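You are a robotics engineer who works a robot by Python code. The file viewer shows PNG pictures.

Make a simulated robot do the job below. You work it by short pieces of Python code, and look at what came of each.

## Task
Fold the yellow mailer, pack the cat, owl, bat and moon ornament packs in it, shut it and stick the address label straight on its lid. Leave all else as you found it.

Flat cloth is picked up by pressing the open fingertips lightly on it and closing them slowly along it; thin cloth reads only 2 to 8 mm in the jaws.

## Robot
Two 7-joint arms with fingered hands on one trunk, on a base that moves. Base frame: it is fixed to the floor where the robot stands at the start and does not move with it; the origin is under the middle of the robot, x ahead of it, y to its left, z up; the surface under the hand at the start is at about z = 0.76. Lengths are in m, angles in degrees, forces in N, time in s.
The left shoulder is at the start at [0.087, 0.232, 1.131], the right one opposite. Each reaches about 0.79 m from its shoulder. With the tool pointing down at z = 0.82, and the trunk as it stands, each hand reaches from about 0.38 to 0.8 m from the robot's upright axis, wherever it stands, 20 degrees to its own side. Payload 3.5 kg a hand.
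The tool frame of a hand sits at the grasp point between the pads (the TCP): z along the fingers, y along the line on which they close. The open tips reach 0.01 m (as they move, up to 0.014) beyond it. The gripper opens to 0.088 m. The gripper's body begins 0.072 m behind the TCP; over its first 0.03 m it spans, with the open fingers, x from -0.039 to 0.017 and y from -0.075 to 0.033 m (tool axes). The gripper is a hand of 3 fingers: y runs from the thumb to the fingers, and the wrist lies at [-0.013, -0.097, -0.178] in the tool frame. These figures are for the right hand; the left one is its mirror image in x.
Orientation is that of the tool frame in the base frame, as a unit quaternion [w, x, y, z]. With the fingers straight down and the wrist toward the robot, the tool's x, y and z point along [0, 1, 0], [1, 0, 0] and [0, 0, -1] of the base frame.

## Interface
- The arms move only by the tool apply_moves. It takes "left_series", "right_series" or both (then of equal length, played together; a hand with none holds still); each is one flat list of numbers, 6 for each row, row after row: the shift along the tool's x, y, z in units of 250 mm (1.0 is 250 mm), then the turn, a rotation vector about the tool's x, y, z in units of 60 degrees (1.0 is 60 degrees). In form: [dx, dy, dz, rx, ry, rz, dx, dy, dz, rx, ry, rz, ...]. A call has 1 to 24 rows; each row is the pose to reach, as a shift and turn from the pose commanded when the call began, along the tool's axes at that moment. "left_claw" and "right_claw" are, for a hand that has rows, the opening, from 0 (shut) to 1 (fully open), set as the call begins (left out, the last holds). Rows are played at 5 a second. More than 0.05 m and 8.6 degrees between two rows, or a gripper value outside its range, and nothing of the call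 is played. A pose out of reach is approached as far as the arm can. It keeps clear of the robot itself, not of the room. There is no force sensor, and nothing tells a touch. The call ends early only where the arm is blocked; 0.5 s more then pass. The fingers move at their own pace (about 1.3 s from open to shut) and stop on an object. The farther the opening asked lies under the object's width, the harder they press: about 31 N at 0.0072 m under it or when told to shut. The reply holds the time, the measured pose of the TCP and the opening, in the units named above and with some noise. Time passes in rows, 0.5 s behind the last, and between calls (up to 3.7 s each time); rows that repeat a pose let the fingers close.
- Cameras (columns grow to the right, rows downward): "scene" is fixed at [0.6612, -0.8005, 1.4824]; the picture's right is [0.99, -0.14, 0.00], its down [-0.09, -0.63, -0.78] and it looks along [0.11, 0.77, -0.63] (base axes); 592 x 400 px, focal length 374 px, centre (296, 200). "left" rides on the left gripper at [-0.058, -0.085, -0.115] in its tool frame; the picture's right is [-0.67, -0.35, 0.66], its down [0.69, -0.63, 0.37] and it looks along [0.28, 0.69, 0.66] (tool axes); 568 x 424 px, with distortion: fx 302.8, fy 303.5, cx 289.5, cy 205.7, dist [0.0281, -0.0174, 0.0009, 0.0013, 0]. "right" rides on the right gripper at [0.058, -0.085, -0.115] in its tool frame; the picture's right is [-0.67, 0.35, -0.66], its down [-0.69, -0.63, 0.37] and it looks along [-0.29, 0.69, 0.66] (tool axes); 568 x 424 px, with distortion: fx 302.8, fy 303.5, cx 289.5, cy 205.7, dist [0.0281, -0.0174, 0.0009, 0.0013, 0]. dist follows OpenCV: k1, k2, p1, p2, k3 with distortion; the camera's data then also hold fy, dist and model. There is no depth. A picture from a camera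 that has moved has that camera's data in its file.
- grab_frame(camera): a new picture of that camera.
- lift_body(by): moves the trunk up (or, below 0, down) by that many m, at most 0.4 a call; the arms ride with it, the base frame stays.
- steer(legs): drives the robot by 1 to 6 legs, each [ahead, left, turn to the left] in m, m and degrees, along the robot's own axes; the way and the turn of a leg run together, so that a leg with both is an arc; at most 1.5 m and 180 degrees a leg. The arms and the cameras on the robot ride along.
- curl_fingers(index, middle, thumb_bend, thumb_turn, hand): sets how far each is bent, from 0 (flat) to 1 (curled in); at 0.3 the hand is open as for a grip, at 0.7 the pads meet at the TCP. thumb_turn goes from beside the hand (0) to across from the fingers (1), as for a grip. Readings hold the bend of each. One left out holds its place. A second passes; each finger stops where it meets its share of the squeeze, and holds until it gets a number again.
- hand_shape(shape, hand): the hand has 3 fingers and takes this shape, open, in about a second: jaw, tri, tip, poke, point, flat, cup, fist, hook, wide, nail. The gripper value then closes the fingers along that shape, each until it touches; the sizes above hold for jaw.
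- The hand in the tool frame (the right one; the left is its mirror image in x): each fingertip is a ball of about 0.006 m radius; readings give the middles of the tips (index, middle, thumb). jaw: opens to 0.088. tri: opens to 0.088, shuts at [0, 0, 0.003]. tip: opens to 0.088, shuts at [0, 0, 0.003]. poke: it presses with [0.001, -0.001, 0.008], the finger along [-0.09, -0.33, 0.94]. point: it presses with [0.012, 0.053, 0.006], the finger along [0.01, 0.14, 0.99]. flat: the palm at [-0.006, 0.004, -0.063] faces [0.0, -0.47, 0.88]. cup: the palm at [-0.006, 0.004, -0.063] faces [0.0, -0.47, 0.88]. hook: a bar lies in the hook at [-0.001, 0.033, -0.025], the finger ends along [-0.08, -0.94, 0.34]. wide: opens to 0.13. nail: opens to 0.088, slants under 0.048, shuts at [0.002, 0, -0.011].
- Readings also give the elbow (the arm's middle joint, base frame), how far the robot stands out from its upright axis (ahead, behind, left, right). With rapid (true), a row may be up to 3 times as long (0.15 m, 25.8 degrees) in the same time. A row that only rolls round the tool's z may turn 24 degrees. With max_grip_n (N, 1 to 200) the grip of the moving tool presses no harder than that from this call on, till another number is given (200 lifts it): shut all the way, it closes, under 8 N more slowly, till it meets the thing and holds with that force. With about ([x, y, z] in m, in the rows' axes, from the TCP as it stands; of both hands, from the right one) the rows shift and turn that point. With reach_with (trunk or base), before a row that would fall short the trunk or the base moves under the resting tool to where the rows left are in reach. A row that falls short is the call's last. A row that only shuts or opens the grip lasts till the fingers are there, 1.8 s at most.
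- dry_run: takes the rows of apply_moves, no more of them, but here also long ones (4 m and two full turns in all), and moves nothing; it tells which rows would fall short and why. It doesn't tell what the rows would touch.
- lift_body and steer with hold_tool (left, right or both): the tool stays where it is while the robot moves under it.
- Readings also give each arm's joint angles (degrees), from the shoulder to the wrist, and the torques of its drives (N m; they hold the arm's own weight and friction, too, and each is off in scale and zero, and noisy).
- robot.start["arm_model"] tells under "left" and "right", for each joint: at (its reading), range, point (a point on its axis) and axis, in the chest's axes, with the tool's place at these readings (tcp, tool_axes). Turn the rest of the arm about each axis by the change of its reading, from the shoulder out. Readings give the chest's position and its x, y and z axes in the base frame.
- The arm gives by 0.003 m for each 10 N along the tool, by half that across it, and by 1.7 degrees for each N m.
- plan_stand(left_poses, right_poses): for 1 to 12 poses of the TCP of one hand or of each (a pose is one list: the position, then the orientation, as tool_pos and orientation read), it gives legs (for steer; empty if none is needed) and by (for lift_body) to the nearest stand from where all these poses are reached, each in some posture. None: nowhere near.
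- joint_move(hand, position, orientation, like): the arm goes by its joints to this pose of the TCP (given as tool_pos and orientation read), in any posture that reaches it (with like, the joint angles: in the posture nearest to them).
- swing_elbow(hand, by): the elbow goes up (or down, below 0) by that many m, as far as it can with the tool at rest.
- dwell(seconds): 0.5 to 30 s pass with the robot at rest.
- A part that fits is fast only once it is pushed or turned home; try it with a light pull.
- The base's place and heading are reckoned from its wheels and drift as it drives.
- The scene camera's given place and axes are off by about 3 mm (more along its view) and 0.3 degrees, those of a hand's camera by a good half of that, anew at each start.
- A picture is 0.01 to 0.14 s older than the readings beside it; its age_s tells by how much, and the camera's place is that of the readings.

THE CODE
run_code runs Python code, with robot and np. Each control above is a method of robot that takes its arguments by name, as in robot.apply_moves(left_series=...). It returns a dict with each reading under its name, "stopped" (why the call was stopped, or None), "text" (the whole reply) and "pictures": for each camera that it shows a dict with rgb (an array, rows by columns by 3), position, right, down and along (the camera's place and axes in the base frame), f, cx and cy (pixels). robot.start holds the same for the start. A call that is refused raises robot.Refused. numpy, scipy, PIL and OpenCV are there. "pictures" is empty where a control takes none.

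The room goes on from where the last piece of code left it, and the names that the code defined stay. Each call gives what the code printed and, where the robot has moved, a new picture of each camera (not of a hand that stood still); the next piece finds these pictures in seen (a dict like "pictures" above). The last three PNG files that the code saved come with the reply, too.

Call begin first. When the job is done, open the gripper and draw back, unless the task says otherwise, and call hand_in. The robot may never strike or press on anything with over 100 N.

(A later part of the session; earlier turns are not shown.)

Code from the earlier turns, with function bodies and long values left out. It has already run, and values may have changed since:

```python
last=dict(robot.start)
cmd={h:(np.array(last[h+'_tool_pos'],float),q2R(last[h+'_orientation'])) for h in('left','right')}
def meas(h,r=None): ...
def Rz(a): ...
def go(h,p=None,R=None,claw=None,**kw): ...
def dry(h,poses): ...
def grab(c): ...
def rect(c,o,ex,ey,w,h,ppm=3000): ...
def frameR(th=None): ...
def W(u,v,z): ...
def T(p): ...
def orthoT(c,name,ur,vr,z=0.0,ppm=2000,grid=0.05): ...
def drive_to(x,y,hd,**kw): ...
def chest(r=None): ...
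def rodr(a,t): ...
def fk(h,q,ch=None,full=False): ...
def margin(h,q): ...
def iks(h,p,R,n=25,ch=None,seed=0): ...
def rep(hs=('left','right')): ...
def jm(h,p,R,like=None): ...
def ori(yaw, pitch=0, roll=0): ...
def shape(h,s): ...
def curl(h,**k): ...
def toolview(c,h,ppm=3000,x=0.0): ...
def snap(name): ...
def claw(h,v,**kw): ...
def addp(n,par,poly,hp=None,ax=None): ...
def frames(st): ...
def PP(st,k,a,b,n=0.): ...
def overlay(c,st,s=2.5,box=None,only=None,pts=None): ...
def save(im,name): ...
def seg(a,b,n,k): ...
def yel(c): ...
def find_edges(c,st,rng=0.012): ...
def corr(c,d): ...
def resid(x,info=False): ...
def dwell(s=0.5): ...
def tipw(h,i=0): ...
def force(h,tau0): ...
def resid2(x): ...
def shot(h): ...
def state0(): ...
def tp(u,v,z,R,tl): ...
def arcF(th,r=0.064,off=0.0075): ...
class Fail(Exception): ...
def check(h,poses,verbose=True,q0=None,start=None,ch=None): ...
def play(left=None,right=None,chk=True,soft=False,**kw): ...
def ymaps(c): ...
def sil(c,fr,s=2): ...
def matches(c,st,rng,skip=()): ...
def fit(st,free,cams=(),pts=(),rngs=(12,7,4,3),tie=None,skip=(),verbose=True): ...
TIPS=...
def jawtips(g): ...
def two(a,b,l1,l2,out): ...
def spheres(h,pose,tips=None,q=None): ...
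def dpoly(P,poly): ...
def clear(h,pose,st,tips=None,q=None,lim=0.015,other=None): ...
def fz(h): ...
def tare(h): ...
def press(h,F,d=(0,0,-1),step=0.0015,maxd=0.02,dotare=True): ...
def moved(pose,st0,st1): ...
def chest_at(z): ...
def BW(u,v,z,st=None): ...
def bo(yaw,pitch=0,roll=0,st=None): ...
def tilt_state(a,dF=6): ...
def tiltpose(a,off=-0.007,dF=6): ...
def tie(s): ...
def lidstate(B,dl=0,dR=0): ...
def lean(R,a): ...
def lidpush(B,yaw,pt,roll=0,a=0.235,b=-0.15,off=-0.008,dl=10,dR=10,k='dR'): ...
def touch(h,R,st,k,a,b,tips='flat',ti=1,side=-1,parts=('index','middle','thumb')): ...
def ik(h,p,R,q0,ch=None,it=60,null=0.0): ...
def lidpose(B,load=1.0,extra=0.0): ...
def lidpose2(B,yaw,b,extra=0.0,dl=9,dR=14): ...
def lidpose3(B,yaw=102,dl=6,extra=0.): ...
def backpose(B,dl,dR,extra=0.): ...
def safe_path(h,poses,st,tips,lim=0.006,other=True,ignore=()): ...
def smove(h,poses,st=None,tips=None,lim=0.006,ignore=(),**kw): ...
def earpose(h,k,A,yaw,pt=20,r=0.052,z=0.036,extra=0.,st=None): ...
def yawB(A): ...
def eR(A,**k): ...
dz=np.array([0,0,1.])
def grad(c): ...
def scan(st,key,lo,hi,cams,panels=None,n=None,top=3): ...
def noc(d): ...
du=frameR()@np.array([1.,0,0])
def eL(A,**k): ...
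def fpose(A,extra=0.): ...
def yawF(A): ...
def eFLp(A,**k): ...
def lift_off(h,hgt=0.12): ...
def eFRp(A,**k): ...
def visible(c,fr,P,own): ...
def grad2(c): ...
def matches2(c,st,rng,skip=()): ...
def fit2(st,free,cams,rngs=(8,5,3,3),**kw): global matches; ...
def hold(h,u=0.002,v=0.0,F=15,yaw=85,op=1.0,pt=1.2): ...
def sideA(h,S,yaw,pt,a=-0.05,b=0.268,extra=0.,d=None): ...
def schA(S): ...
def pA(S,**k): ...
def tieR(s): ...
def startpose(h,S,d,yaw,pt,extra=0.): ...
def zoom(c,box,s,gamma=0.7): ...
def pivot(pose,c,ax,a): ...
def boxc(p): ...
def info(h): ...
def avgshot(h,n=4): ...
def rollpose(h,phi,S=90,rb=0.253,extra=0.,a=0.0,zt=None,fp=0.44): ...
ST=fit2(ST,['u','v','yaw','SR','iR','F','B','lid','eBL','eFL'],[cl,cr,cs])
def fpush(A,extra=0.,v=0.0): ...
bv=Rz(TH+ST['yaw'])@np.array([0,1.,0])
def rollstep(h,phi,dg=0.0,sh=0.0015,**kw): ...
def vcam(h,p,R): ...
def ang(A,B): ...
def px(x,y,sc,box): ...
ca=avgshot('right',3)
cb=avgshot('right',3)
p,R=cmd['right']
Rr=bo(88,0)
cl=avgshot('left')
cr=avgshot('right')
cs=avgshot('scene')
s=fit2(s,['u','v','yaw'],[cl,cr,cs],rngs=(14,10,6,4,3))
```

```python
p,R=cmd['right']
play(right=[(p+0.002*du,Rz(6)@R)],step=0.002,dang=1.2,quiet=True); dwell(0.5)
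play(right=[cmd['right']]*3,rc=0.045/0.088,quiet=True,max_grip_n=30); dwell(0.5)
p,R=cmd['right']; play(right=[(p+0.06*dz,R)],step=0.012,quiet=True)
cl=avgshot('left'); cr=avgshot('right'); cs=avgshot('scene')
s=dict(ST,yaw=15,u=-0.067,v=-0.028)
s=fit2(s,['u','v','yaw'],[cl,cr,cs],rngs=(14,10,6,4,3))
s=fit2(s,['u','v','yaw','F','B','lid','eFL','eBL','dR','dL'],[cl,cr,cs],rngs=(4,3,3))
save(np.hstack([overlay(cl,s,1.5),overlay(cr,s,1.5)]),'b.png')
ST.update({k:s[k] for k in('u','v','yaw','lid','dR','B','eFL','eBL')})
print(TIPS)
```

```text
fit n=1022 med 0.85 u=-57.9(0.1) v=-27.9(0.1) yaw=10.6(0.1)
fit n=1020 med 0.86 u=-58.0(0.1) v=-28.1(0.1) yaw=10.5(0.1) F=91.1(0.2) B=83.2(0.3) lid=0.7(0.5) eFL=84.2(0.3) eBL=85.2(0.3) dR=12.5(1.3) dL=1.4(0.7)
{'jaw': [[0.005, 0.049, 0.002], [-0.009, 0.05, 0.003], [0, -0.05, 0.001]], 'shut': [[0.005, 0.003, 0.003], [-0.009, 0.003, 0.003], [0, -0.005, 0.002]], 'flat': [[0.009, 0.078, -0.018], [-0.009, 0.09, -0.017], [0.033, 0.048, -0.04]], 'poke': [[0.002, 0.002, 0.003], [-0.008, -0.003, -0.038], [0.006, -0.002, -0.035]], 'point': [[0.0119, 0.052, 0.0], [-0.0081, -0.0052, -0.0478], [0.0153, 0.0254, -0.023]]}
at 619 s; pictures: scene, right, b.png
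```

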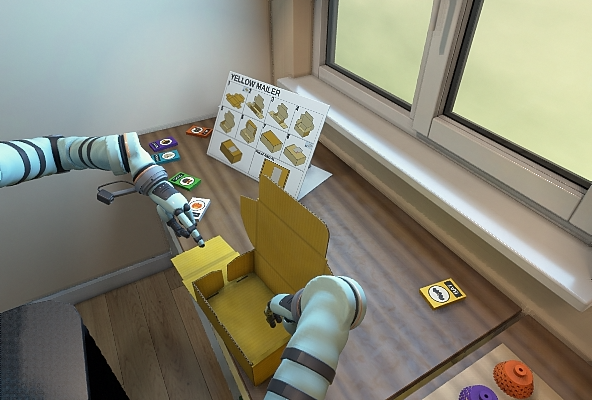

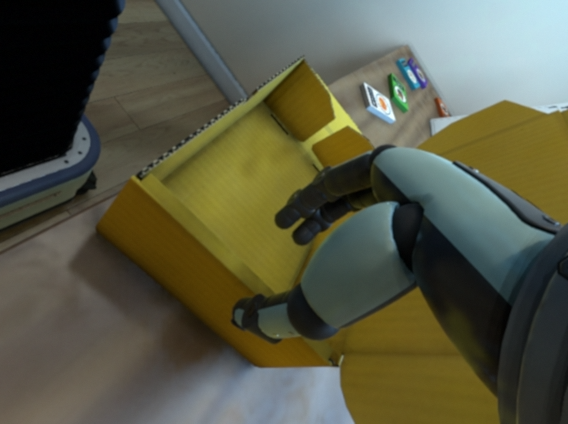

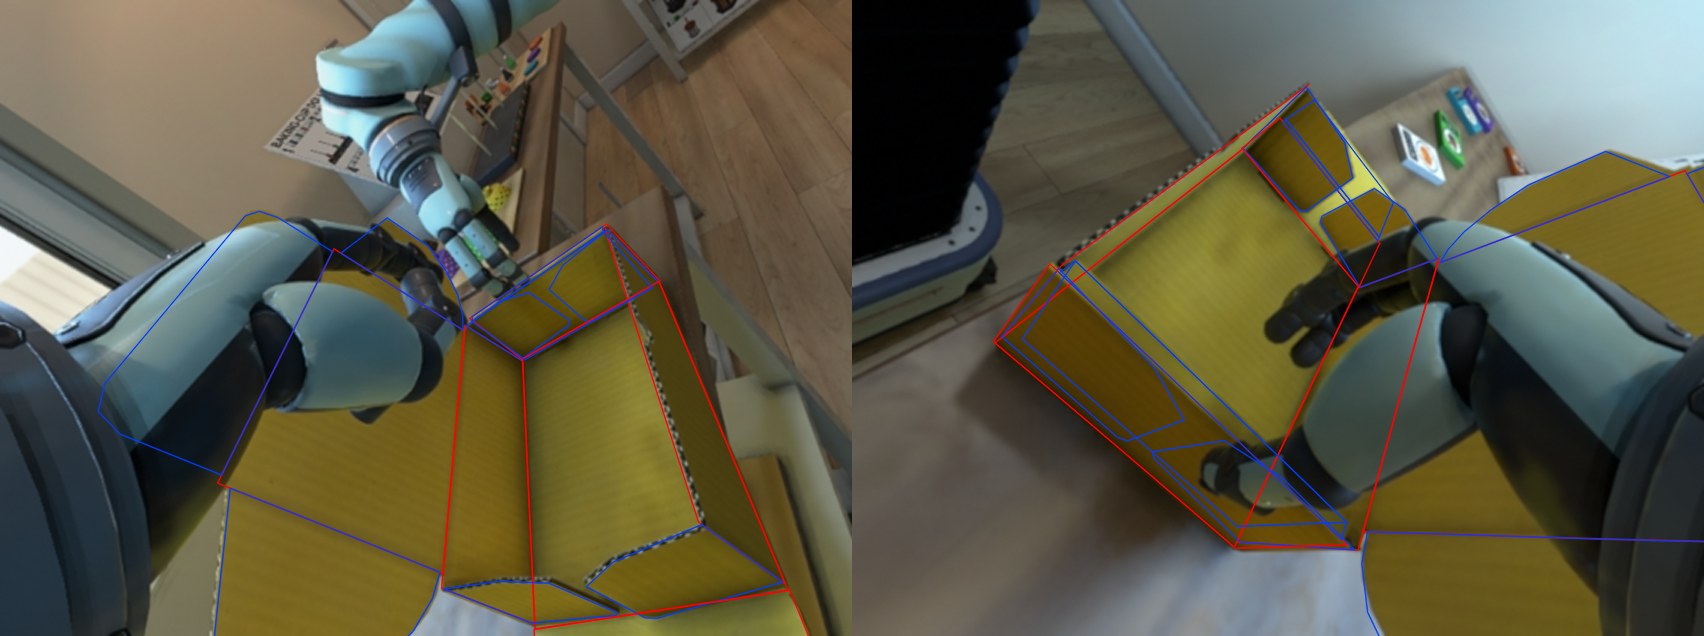

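```python
print('corner',T(PP(ST,'iL',-0.0698,0.279,0)).round(3),T(PP(ST,'iL',-0.073,0.2,0)).round(3))
for yw,pt,a in[(70,20,-0.052),(60,20,-0.055),(45,20,-0.056),(30,20,-0.056),(45,26,-0.056),(60,26,-0.056)]:
    po,s_,nd,who,at=sideA('left',0,yw,pt,a=a,b=0.268,extra=0.004)
    sol=ik('left',*po,np.array([45,35,-30,100,100,-80,0.]),it=80)
    print(yw,pt,a,'nd %.3f'%nd,who,at.round(3),clear('left',po,s_,'flat',sol[0],0.02),sol[0].round(0),sol[1], margin('left',sol[0]))
```

```text
corner [-0.177  0.234 -0.001] [-0.166  0.155 -0.001]
70 20 -0.052 nd 0.011 middle [-0.058  0.284] {'index-iL': 2, 'middle-iL': 3, 'middle-table': 14} [ -9.  44.  -1.  96. 120. -65. -66.] 1.0755463211156008e-08 44.36200639924506
60 20 -0.055 nd 0.012 middle [-0.064  0.283] {'middle-iL': 3, 'index-iL': 5, 'middle-table': 17} [-16.  42.  -2. 103. 111. -51. -63.] 3.027803565014626e-08 41.02095030231335
45 20 -0.056 nd 0.013 middle [-0.068  0.28 ] {'middle-iL': 4, 'index-iL': 8, 'middle-table': 18} [-22.  45.  -9. 112.  88. -25. -47.] 7.58084693033129e-07 31.810701298448507
30 20 -0.056 nd 0.013 middle [-0.071  0.277] {'middle-iL': 4, 'index-iL': 8, 'middle-table': 18} [-27.  32.  -9. 119.  43. -24.  -9.] 9.250851908819352e-08 25.01518345345741
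45 26 -0.056 nd 0.011 middle [-0.068  0.28 ] {'middle-iL': 4, 'index-iL': 9, 'middle-table': 18} [-22.  40.  -8. 108. 108. -26. -71.] 7.937833349198761e-07 36.46375882544889
60 26 -0.056 nd 0.010 middle [-0.065  0.283] {'middle-iL': 3, 'index-iL': 7, 'middle-table': 18} [-15.  38.   0.  98. 120. -55. -73.] 2.3881597399483736e-07 44.38410062127264
at 619 s; pictures: none, as the robot has not moved
```

```python
Rh=bo(85,1.2); holdpose=(BW(0.002,-0.035,0.004),Rh); qh,e=ik('right',*holdpose,np.array(last['right_joint angles'],float),it=60)
OS=spheres('right',holdpose,'jaw',qh); print('hold',clear('right',holdpose,ST,'jaw',qh,0.03),qh.round(0),margin('right',qh))
def schL(S): return dict(yaw=np.interp(S,[0,40],[66,85]),pt=np.interp(S,[0,40,90],[24,24,15]),a=np.interp(S,[8,40],[-0.054,-0.015]),b=np.interp(S,[4,20],[0.2705,0.252]))
q=np.array([-9,44,-1,96,120,-65,-66.])
for S_ in[0,4,8,14,20,30,40,50,60,70,80,90]:
    po,s_,nd,who,at=sideA('left',S_,**schL(S_)); q,e=ik('left',*po,q,it=40,null=0.1)
    print(S_,who,at.round(3),clear('left',po,s_,'flat',q,0.015,OS),q.round(0),'%.4f'%e,round(margin('left',q)))
for phi in[20,40,60,90,118,135,150,165,180]:
    po,s_,g,pt=rollpose('left',phi); q,e=ik('left',*po,q,it=40,null=0.1)
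    print(phi,'g %.3f pt %.0f'%(g,pt),clear('left',po,s_,jawtips(g),q,0.012,OS),clear('right',holdpose,s_,'jaw',qh,0.015),q.round(0),'%.4f'%e,round(margin('left',q)))
```

```text
hold {'middle-base': -4, 'thumb-base': -4, 'index-base': -3, 'middle-table': -2, 'thumb-table': -2, 'index-table': -1, 'cam-SR': 19, 'cam-pR': 19, 'cam-iR': 19, 'thumb-iR': 20, 'cam-F': 21, 'wrist-pR': 21, 'wrist-iR': 21, 'cam-eFR': 23, 'wrist-SR': 23, 'thumb-eFR': 25, 'palm-pR': 27, 'palm-iR': 27, 'thumb-eBR': 28, 'thumb-SR': 28, 'wrist-eBR': 30} [ 48.  18. -31.  73.  96. -93. -33.] 41.47264024404289
0 middle [-0.058  0.278] {'middle-iL': 0, 'index-iL': 3} [-12.  35.   6.  96. 118. -69. -66.] 0.0000 46
4 middle [-0.057  0.279] {'middle-iL': 0, 'index-iL': 3} [-11.  33.   9.  97. 118. -75. -62.] 0.0000 46
8 middle [-0.057  0.274] {'middle-iL': 0, 'index-iL': 3} [-10.  33.  11.  99. 118. -80. -59.] 0.0000 45
14 index [-0.07   0.279] {'index-iL': 0, 'middle-iL': 3} [ -7.  33.  11.  99. 119. -84. -56.] 0.0000 45
20 index [-0.063  0.281] {'index-iL': 0, 'middle-iL': 2} [ -3.  34.  10.  99. 120. -87. -53.] 0.0000 44
30 middle [-0.027  0.252] {'middle-iL': 0, 'index-iL': 7} [  2.  37.   8.  99. 123. -91. -49.] 0.0000 41
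40 middle [-0.015  0.252] {'middle-iL': 0, 'index-iL': 10} [  8.  40.   6.  96. 126. -95. -46.] 0.0000 38
50 middle [-0.015  0.252] {'middle-iL': 0, 'index-iL': 10} [  9.  41.   4. 101. 124. -92. -41.] 0.0000 40
60 middle [-0.015  0.252] {'middle-iL': 0, 'index-iL': 10} [ 11.  43.   1. 105. 121. -90. -36.] 0.0000 39
70 middle [-0.015  0.252] {'middle-iL': 0, 'index-iL': 10} [ 13.  44.  -2. 108. 118. -87. -31.] 0.0000 36
80 middle [-0.015  0.252] {'middle-iL': 0, 'index-iL': 10} [ 16.  45.  -6. 110. 114. -85. -27.] 0.0000 34
90 middle [-0.015  0.252] {'middle-iL': 0, 'index-iL': 9} [ 20.  46. -11. 112. 110. -83. -22.] 0.0000 32
20 g 0.056 pt 45 {'middle-iL': 0, 'index-iL': 0} {'middle-base': -4, 'thumb-base': -4, 'index-base': -3, 'middle-table': -2, 'thumb-table': -2, 'index-table': -1} [ 22.  26.  -1.  93. 129. -87. -46.] 0.0000 35
40 g 0.056 pt 40 {'middle-iL': 1, 'index-iL': 1} {'middle-base': -4, 'thumb-base': -4, 'index-base': -3, 'middle-table': -2, 'thumb-table': -2, 'index-table': -1} [ 24.  25.  -3.  96. 122. -87. -41.] 0.0000 42
60 g 0.056 pt 34 {'middle-iL': 0, 'index-iL': 0, 'thumb-SL': 9, 'thumb-pL': 9} {'middle-base': -4, 'thumb-base': -4, 'index-base': -3, 'middle-table': -2, 'thumb-table': -2, 'index-table': -1} [ 25.  26.  -6.  97. 116. -86. -37.] 0.0000 47
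90 g 0.056 pt 26 {'thumb-eFL': 1, 'middle-iL': 1, 'index-iL': 1, 'thumb-SL': 2, 'thumb-eBL': 6, 'thumb-pL': 7} {'middle-base': -4, 'thumb-base': -4, 'index-base': -3, 'middle-table': -2, 'thumb-table': -2, 'index-table': -1} [ 28.  27. -12.  97. 108. -85. -33.] 0.0000 47
118 g 0.050 pt 16 {'thumb-eFL': -1, 'thumb-SL': 1, 'middle-iL': 1, 'index-iL': 1, 'thumb-eBL': 4, 'thumb-pL': 8} {'middle-base': -4, 'thumb-base': -4, 'index-base': -3, 'middle-table': -2, 'thumb-table': -2, 'index-table': -1} [ 32.  30. -19.  97. 101. -85. -25.] 0.0000 47
135 g 0.042 pt 10 {'thumb-eFL': -1, 'middle-iL': 0, 'index-iL': 0, 'thumb-SL': 1, 'thumb-eBL': 4, 'thumb-pL': 8} {'middle-base': -4, 'thumb-base': -4, 'index-base': -3, 'middle-table': -2, 'thumb-table': -2, 'index-table': -1} [ 34.  33. -24.  97.  98. -85. -21.] 0.0000 47
150 g 0.033 pt 4 {'thumb-eFL': -1, 'index-iL': 0, 'thumb-SL': 1, 'middle-iL': 1, 'thumb-eBL': 3, 'thumb-pL': 6} {'middle-base': -4, 'thumb-base': -4, 'index-base': -3, 'middle-table': -2, 'thumb-table': -2, 'index-table': -1} [ 37.  35. -28.  97.  96. -86. -16.] 0.0000 47
165 g 0.023 pt -1 {'thumb-eFL': -1, 'thumb-SL': 1, 'middle-iL': 1, 'index-iL': 1, 'thumb-eBL': 3, 'thumb-pL': 5, 'thumb-iL': 11} {'middle-base': -4, 'thumb-base': -4, 'index-base': -3, 'middle-table': -2, 'thumb-table': -2, 'index-table': -1} [ 40.  37. -33.  97.  95. -86. -13.] 0.0000 47
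180 g 0.011 pt -5 {'thumb-eFL': -1, 'thumb-SL': 1, 'middle-iL': 1, 'index-iL': 1, 'thumb-eBL': 2, 'thumb-pL': 3, 'middle-SL': 8, 'index-SL': 8, 'thumb-iL': 8, 'middle-eBL': 11} {'middle-base': -4, 'thumb-base': -4, 'index-base': -3, 'middle-table': -2, 'thumb-table': -2, 'index-table': -1} [ 43.  39. -37.  97.  94. -87. -10.] 0.0000 47
at 619 s; pictures: none, as the robot has not moved
```

```python
smove('left',[(BW(-0.08,0.33,0.16),bo(-66,24))],tips='point',quiet=True)
shape('left','flat')
p,R=cmd['right']; play(right=[(p+0.01*dz,R)],rc=1.0,quiet=True)
hold('right',0.002,-0.035,F=15)
po0=sideA('left',0,**schL(0),extra=0.009)[0]; back=po0[1][:,1].copy(); back[2]=0; back/=np.linalg.norm(back)
smove('left',[(po0[0]-0.035*back+0.05*dz,po0[1]),(po0[0]-0.035*back,po0[1])],tips='flat',quiet=True); print(last['left_fingertips']); info('left')
cl=avgshot('left'); save(overlay(cl,ST,2.5,pts=[tipw('left',i) for i in range(3)]),'a.png')
```

```text
left flat [0.03, 0.04, 0.34, 0.25] [[-0.0099, 0.0775, -0.0174], [0.0085, 0.0831, -0.0115], [-0.035, 0.0475, -0.0389]] 0.0805
press right moved 14.0 mm F [-4.2 -7.3 21. ] cmd [-0.0496 -0.0621  0.    ] meas [-0.0489 -0.0623  0.0065] [[0.0053, 0.049, 0.0022], [-0.0092, 0.0506, 0.0022], [0.001, -0.0491, 0.0009]]
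[[-0.01, 0.0802, -0.0185], [0.0085, 0.0889, -0.0165], [-0.0344, 0.0485, -0.0398]]
tips [[-88.0, 304.0, -22.0], [-67.0, 303.0, -20.0], [-125.0, 328.0, -15.0]] bend [0.0, 0.0, 0.32, 0.0] F [ 19.7 -20.  -13.7] err [1.9 0.3 0.5]
at 634 s; pictures: scene, right, left, a.png
```

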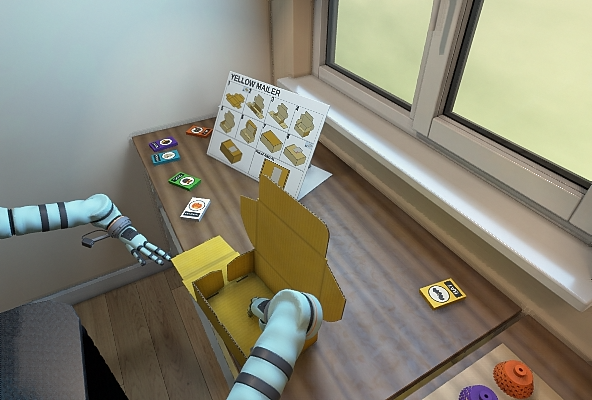

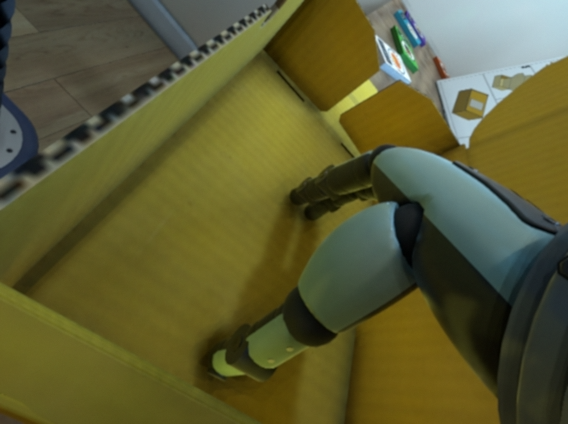

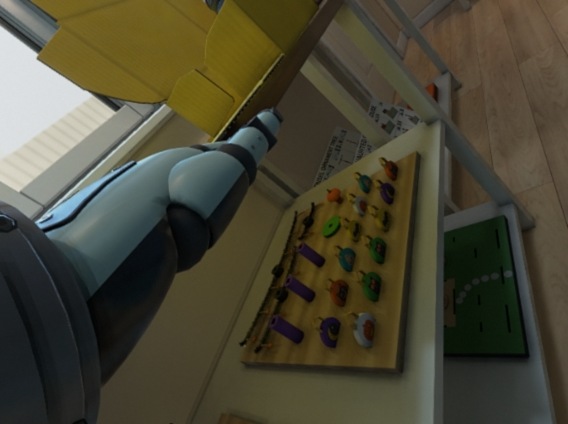

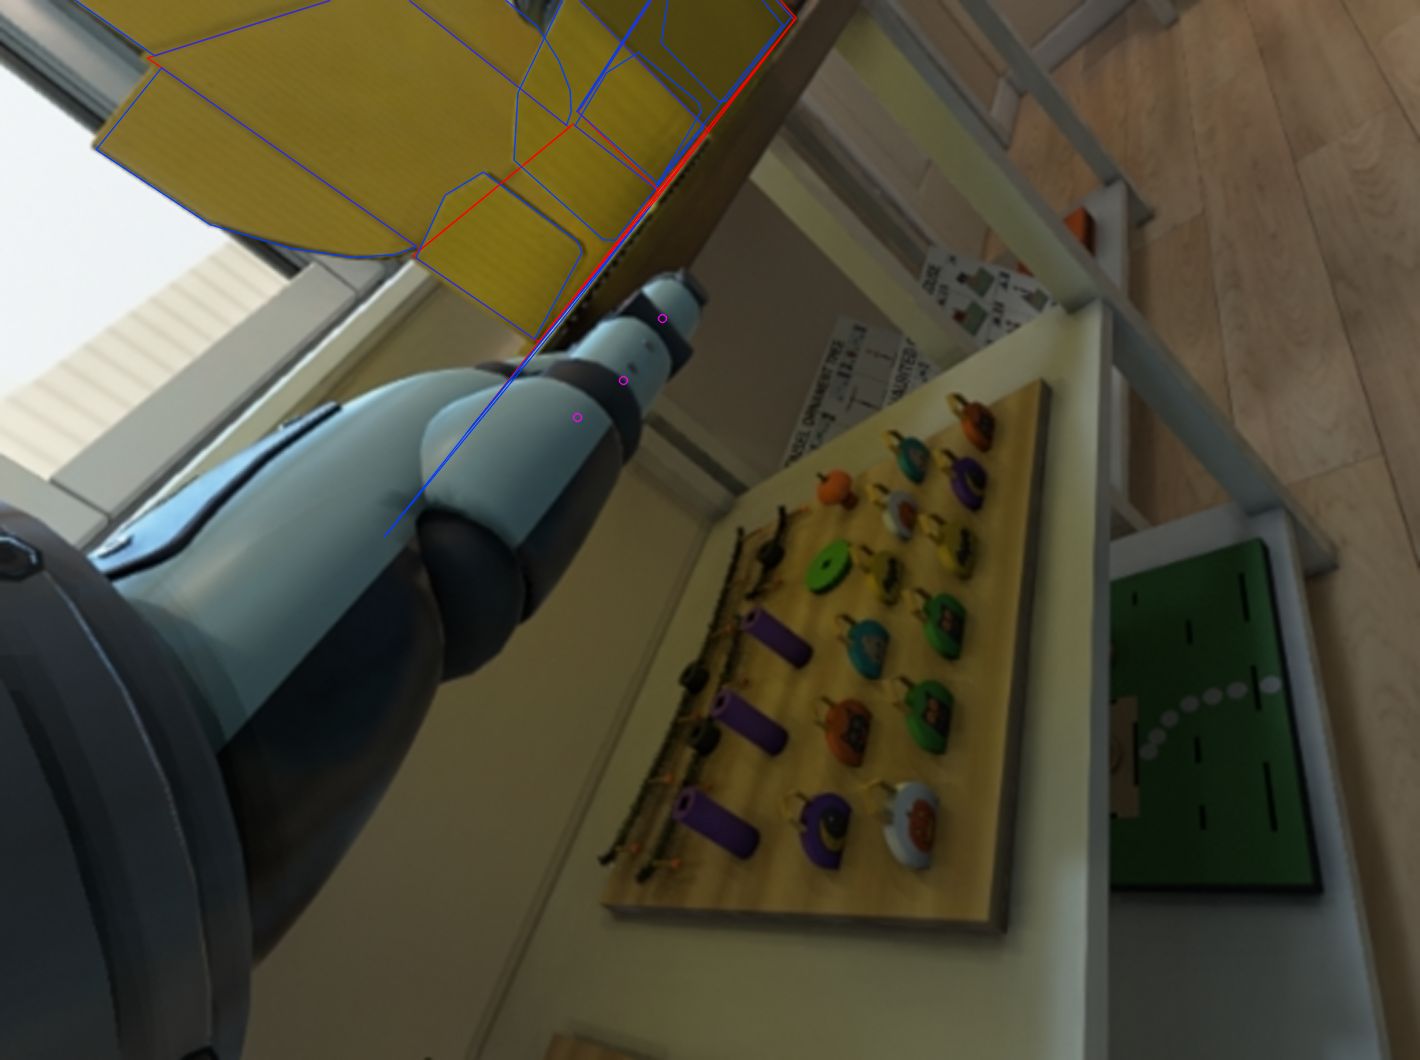

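```python
play(left=[po0],step=0.008,quiet=True); tare('left')
play(left=[sideA('left',S_,**schL(S_))[0] for S_ in(0,4,8,14,20,30)],step=0.008,dang=3,quiet=True); dwell(0.5); info('left'); info('right')
s_=sideA('left',30,**schL(30))[1]
cs=avgshot('scene'); cr=avgshot('right'); save(overlay(cs,s_,4,(120,160,360,400)),'a.png')
s=fit2(s_,['SL','pL','iL'],[cs,cr],rngs=(6,4,3))
```

```text
tips [[-48.0, 239.0, 67.0], [-27.0, 234.0, 65.0], [-77.0, 272.0, 74.0]] bend [0.0, 0.01, 0.32, 0.0] F [-3.4  0.2 -3. ] err [-0.1  0.4 -0.6]
tips [[1.0, 14.0, 6.0], [16.0, 15.0, 6.0], [-1.0, -84.0, 5.0]] bend [0.31, 0.3, 0.38, 0.97] F [-5.6 -4.9 20.3] err [0.7 0.2 6.6]
fit n=525 med 0.68 SL=34.9(0.8) pL=-8.4(14.1) iL=21.0(15.4)
at 643 s; pictures: scene, left, a.png
```

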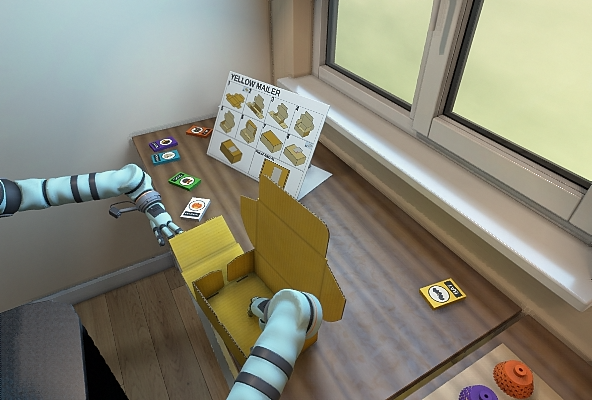

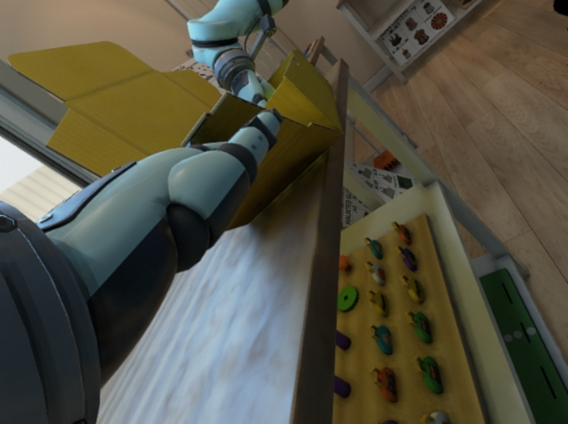

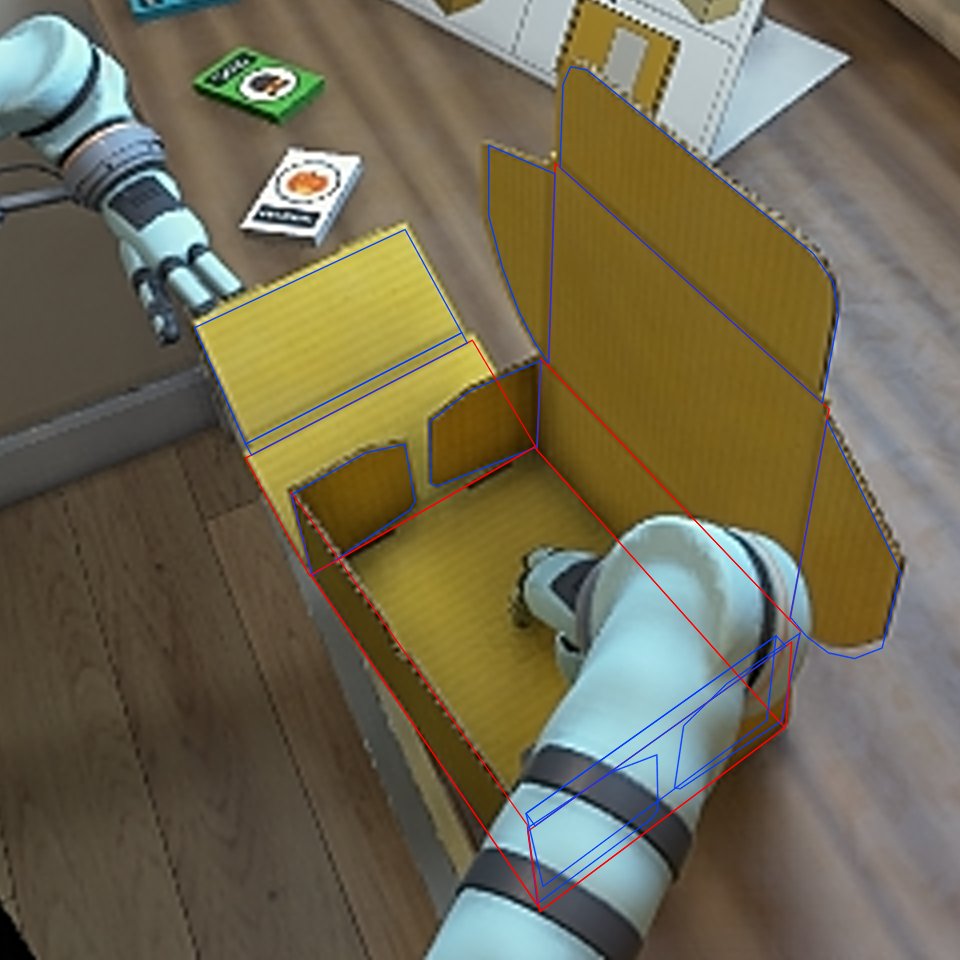

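```python
play(left=[sideA('left',S_,**schL(S_))[0] for S_ in(40,50,60,70,80,88)],step=0.008,dang=3,quiet=True); dwell(0.5); info('left'); info('right')
s_=sideA('left',88,**schL(88))[1]
cs=avgshot('scene'); cr=avgshot('right'); cl=avgshot('left')
def tieL(s): s['iL']=s['pL']
s=fit2(s_,['SL','pL'],[cs,cr,cl],rngs=(8,6,4,3),tie=tieL)
save(overlay(cs,s,4,(120,160,360,400)),'a.png'); save(np.hstack([overlay(cl,s,1.5),overlay(cr,s,1.5)]),'b.png')
```

```text
tips [[-36.0, 124.0, 134.0], [-16.0, 116.0, 138.0], [-62.0, 159.0, 142.0]] bend [0.0, 0.0, 0.32, 0.0] F [-7.9  5.6 -2.5] err [-0.7 -2.7 -0.5]
tips [[2.0, 15.0, 6.0], [16.0, 15.0, 6.0], [-1.0, -84.0, 5.0]] bend [0.31, 0.3, 0.38, 0.97] F [-6.4 -4.8 21.3] err [0.8 0.3 6.7]
fit n=825 med 1.04 SL=95.2(0.4) pL=1.3(0.5)
at 653 s; pictures: scene, left, a.png, b.png
```

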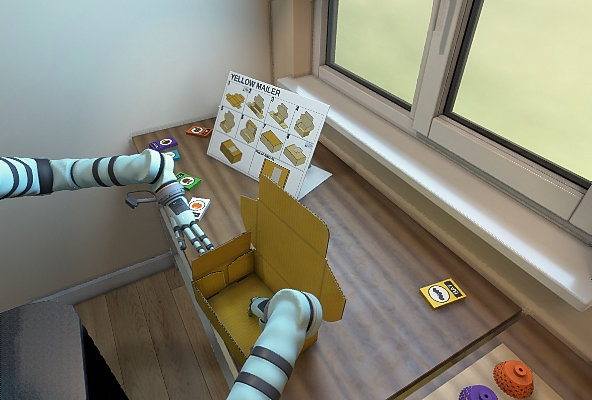

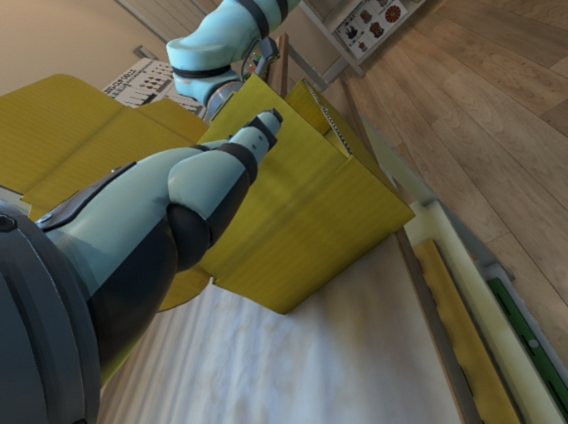

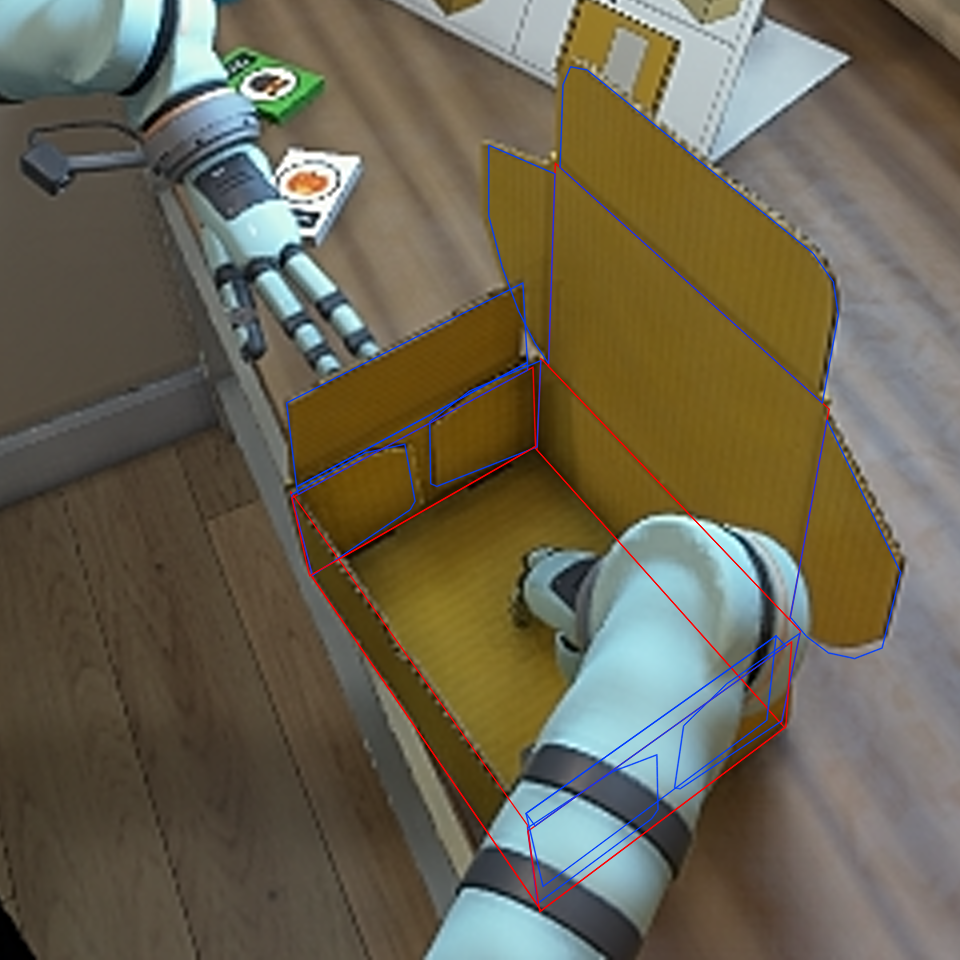

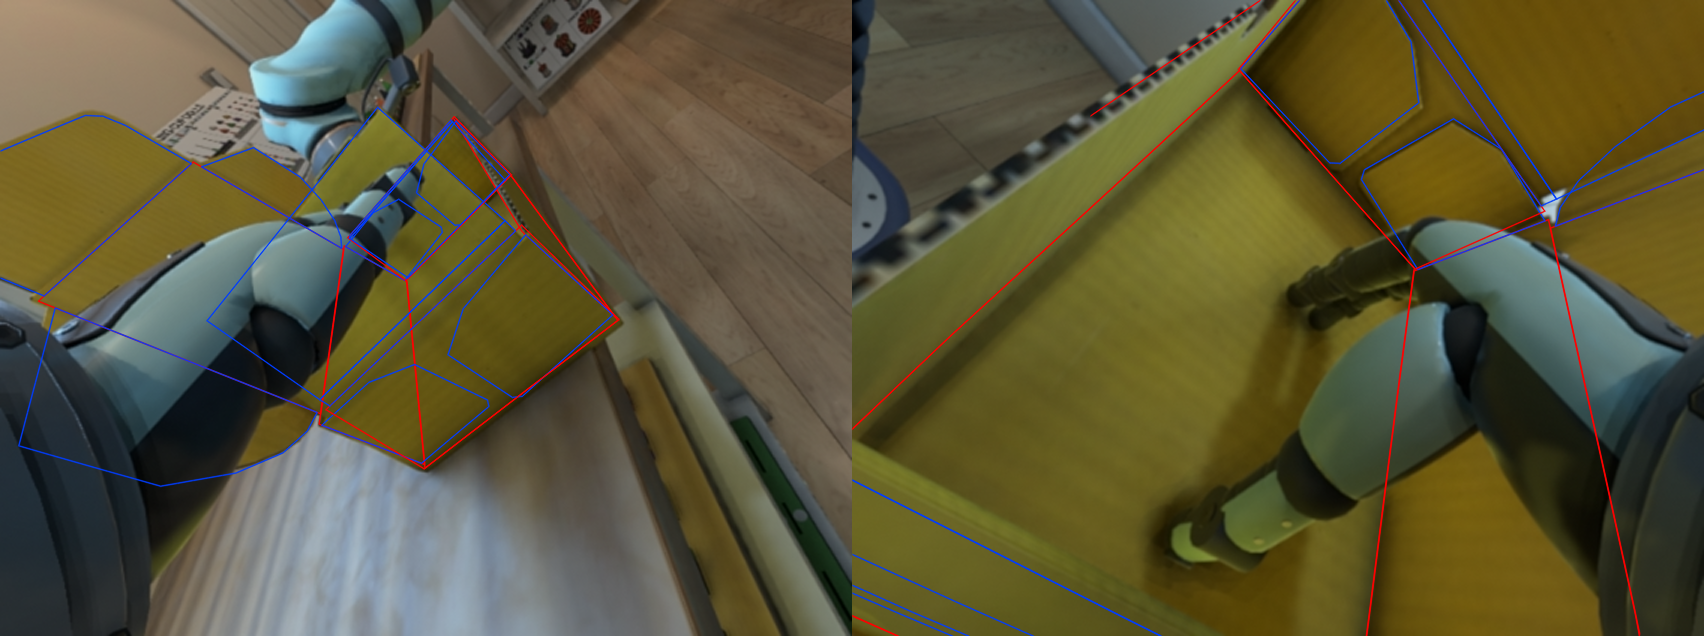

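```python
play(left=[sideA('left',S_,**schL(S_))[0] for S_ in(75,60,48)],step=0.012,dang=4,quiet=True)
p,R=cmd['left']; play(left=[(p+0.035*bv+0.03*dz,R)],quiet=True)
shape('left','jaw'); play(left=[cmd['left']]*3,lc=0.056/0.088,quiet=True); dwell(1.0)
cs=avgshot('scene'); cr=avgshot('right'); cl=avgshot('left')
s=fit2(dict(ST,SL=62,pL=1,iL=1),['SL','pL'],[cs,cr,cl],rngs=(14,8,6,4,3),tie=tieL)
save(overlay(cs,s,4,(120,160,360,400)),'a.png'); save(np.hstack([overlay(cl,s,1.5),overlay(cr,s,1.5)]),'b.png'); print(last['left_fingertips'])
```

```text
left jaw [0.31, 0.29, 0.33, 0.91] [[-0.005, 0.0499, 0.0021], [0.0091, 0.0522, 0.0023], [-0.0095, -0.0433, 0.0028]] 0.0814
fit n=773 med 0.74 SL=64.9(0.9) pL=1.1(1.0)
[[-0.0042, 0.0336, 0.0037], [0.0094, 0.0348, 0.0031], [-0.0001, -0.0342, 0.0029]]
at 663 s; pictures: scene, left, a.png, b.png
```

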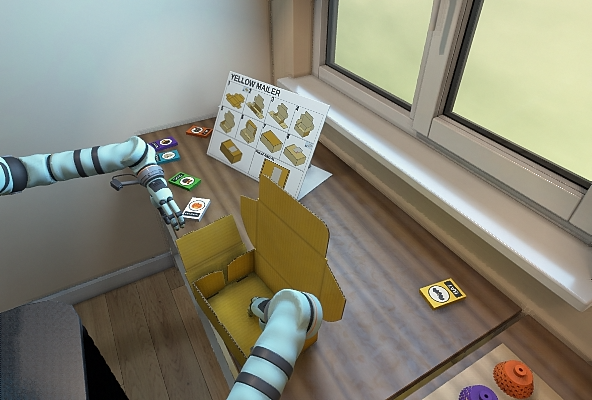

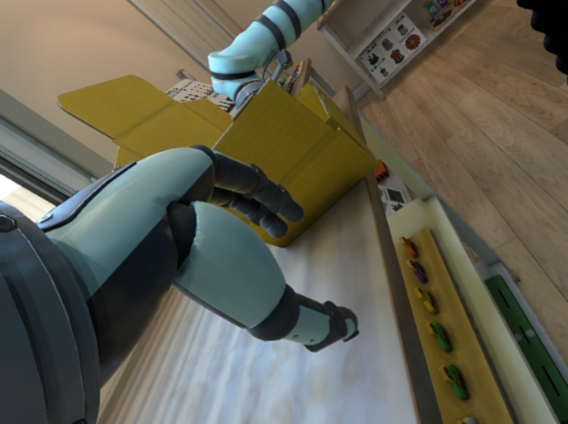

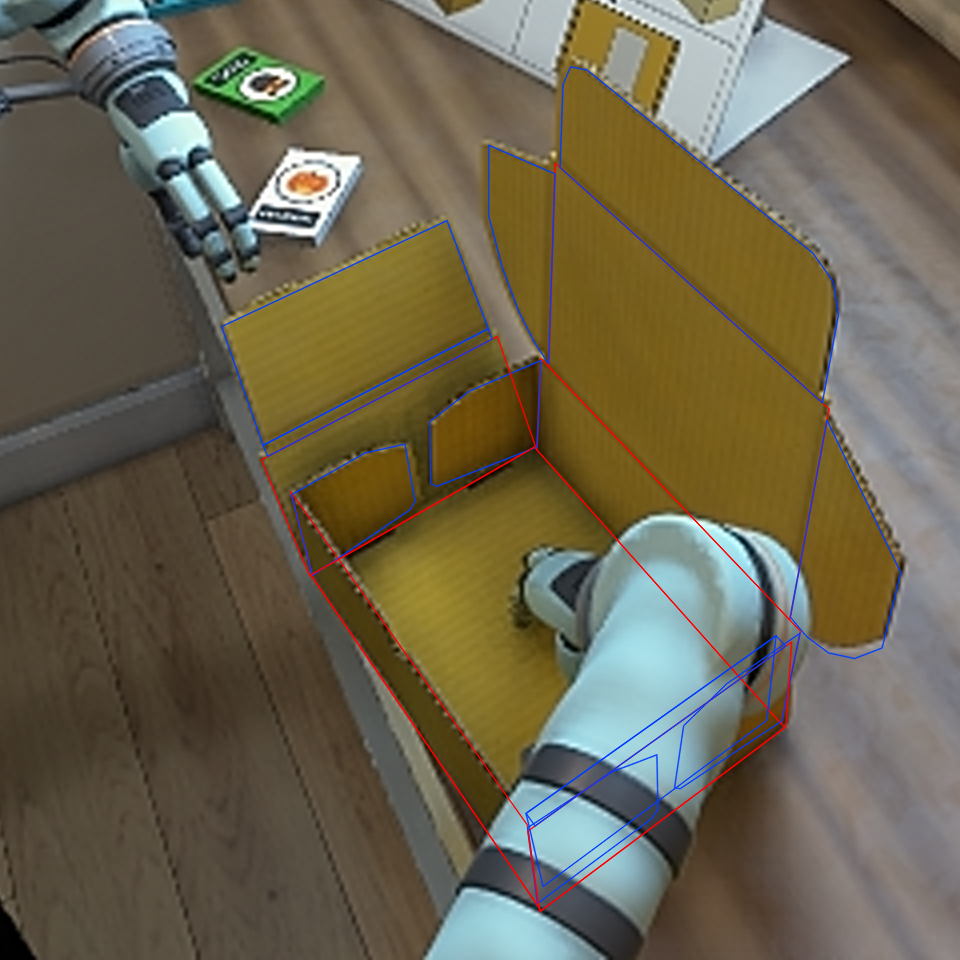

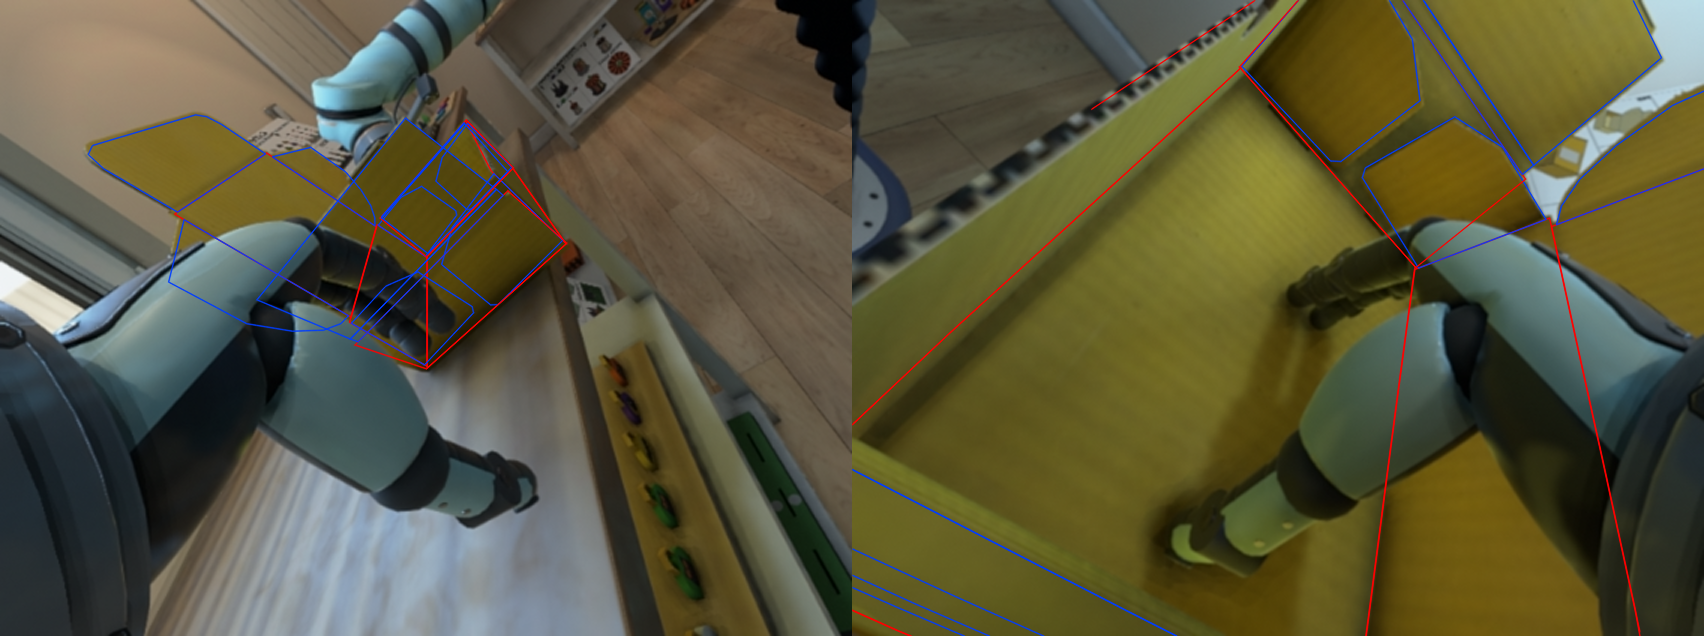

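```python
ST.update(SL=65,pL=1,iL=1)
OS=spheres('right',meas('right'),None,last['right_joint angles']); q=np.array(last['left_joint angles'],float)
seq=[]
for S_,d,yw,pt,ex in[(65,1,88,35,0.015),(65,1,88,35,0.0),(75,1.5,90,38,0),(85,2,90,42,0),(90,4,90,45,0)]:
    po=startpose('left',S_,d,yw,pt,ex); s_=dict(ST,SL=S_,pL=d,iL=d); q,e=ik('left',*po,q,it=40,null=0.1); seq.append(po)
    print(S_,boxc(po[0]).round(3),clear('left',po,s_,jawtips(0.056),q,0.04,OS),q.round(0),'%.4f'%e,round(margin('left',q)))
print(boxc(rollpose('left',20)[0][0]).round(3), boxc(cmd['left'][0]).round(3))
```

```text
65 [-0.002  0.231  0.092] {'middle-iL': 14, 'index-iL': 17} [ 17.  40.  -1.  94. 135. -88. -47.] 0.0000 29
65 [-0.002  0.217  0.098] {'middle-iL': 0, 'index-iL': 2} [ 18.  36.   2.  95. 131. -91. -43.] 0.0000 33
75 [-0.001  0.188  0.108] {'middle-iL': 0, 'index-iL': 1} [ 21.  31.   2.  95. 130. -94. -41.] 0.0000 34
85 [-0.001  0.162  0.112] {'middle-iL': 0, 'index-iL': 0} [ 21.  26.   3.  94. 129. -94. -41.] 0.0000 35
90 [-0.001  0.145  0.111] {'middle-iL': 0, 'index-iL': 0} [ 22.  22.   4.  93. 128. -94. -43.] 0.0000 36
[-0.     0.135  0.11 ] [-0.031  0.315  0.081]
at 663 s; pictures: none, as the robot has not moved
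```

```python
smove('left',[seq[0]],tips=jawtips(0.056),quiet=True); tare('left')
play(left=seq[1:]+[rollpose('left',ph)[0] for ph in(20,40,60,75,90)],step=0.007,dang=3,quiet=True,max_grip_n=25); dwell(0.5); info('left'); info('right')
s_=rollpose('left',90)[1]
cs=avgshot('scene'); cr=avgshot('right'); cl=avgshot('left')
s=fit2(s_,['SL','pL','iL','B','eFL','eBL'],[cs,cr,cl],rngs=(6,4,3))
save(overlay(cs,s,4,(120,160,360,400)),'a.png'); save(np.hstack([overlay(cl,s,1.5),overlay(cr,s,1.5)]),'b.png')
```

```text
tips [[-6.0, 68.0, 91.0], [8.0, 65.0, 92.0], [-1.0, 129.0, 63.0]] bend [0.47, 0.44, 0.45, 0.99] F [-5.8 13.6  4. ] err [-0.9 -0.9  2. ]
tips [[1.0, 16.0, 6.0], [16.0, 17.0, 6.0], [-2.0, -82.0, 5.0]] bend [0.31, 0.3, 0.38, 0.97] F [-4.5 -4.7 20.2] err [0.4 2.1 7. ]
fit n=614 med 0.87 SL=87.1(0.2) pL=44.2(3.9) iL=46.3(4.0) B=83.4(0.1) eFL=77.5(1.1) eBL=90.3(1.0)
at 675 s; pictures: scene, left, a.png, b.png
```

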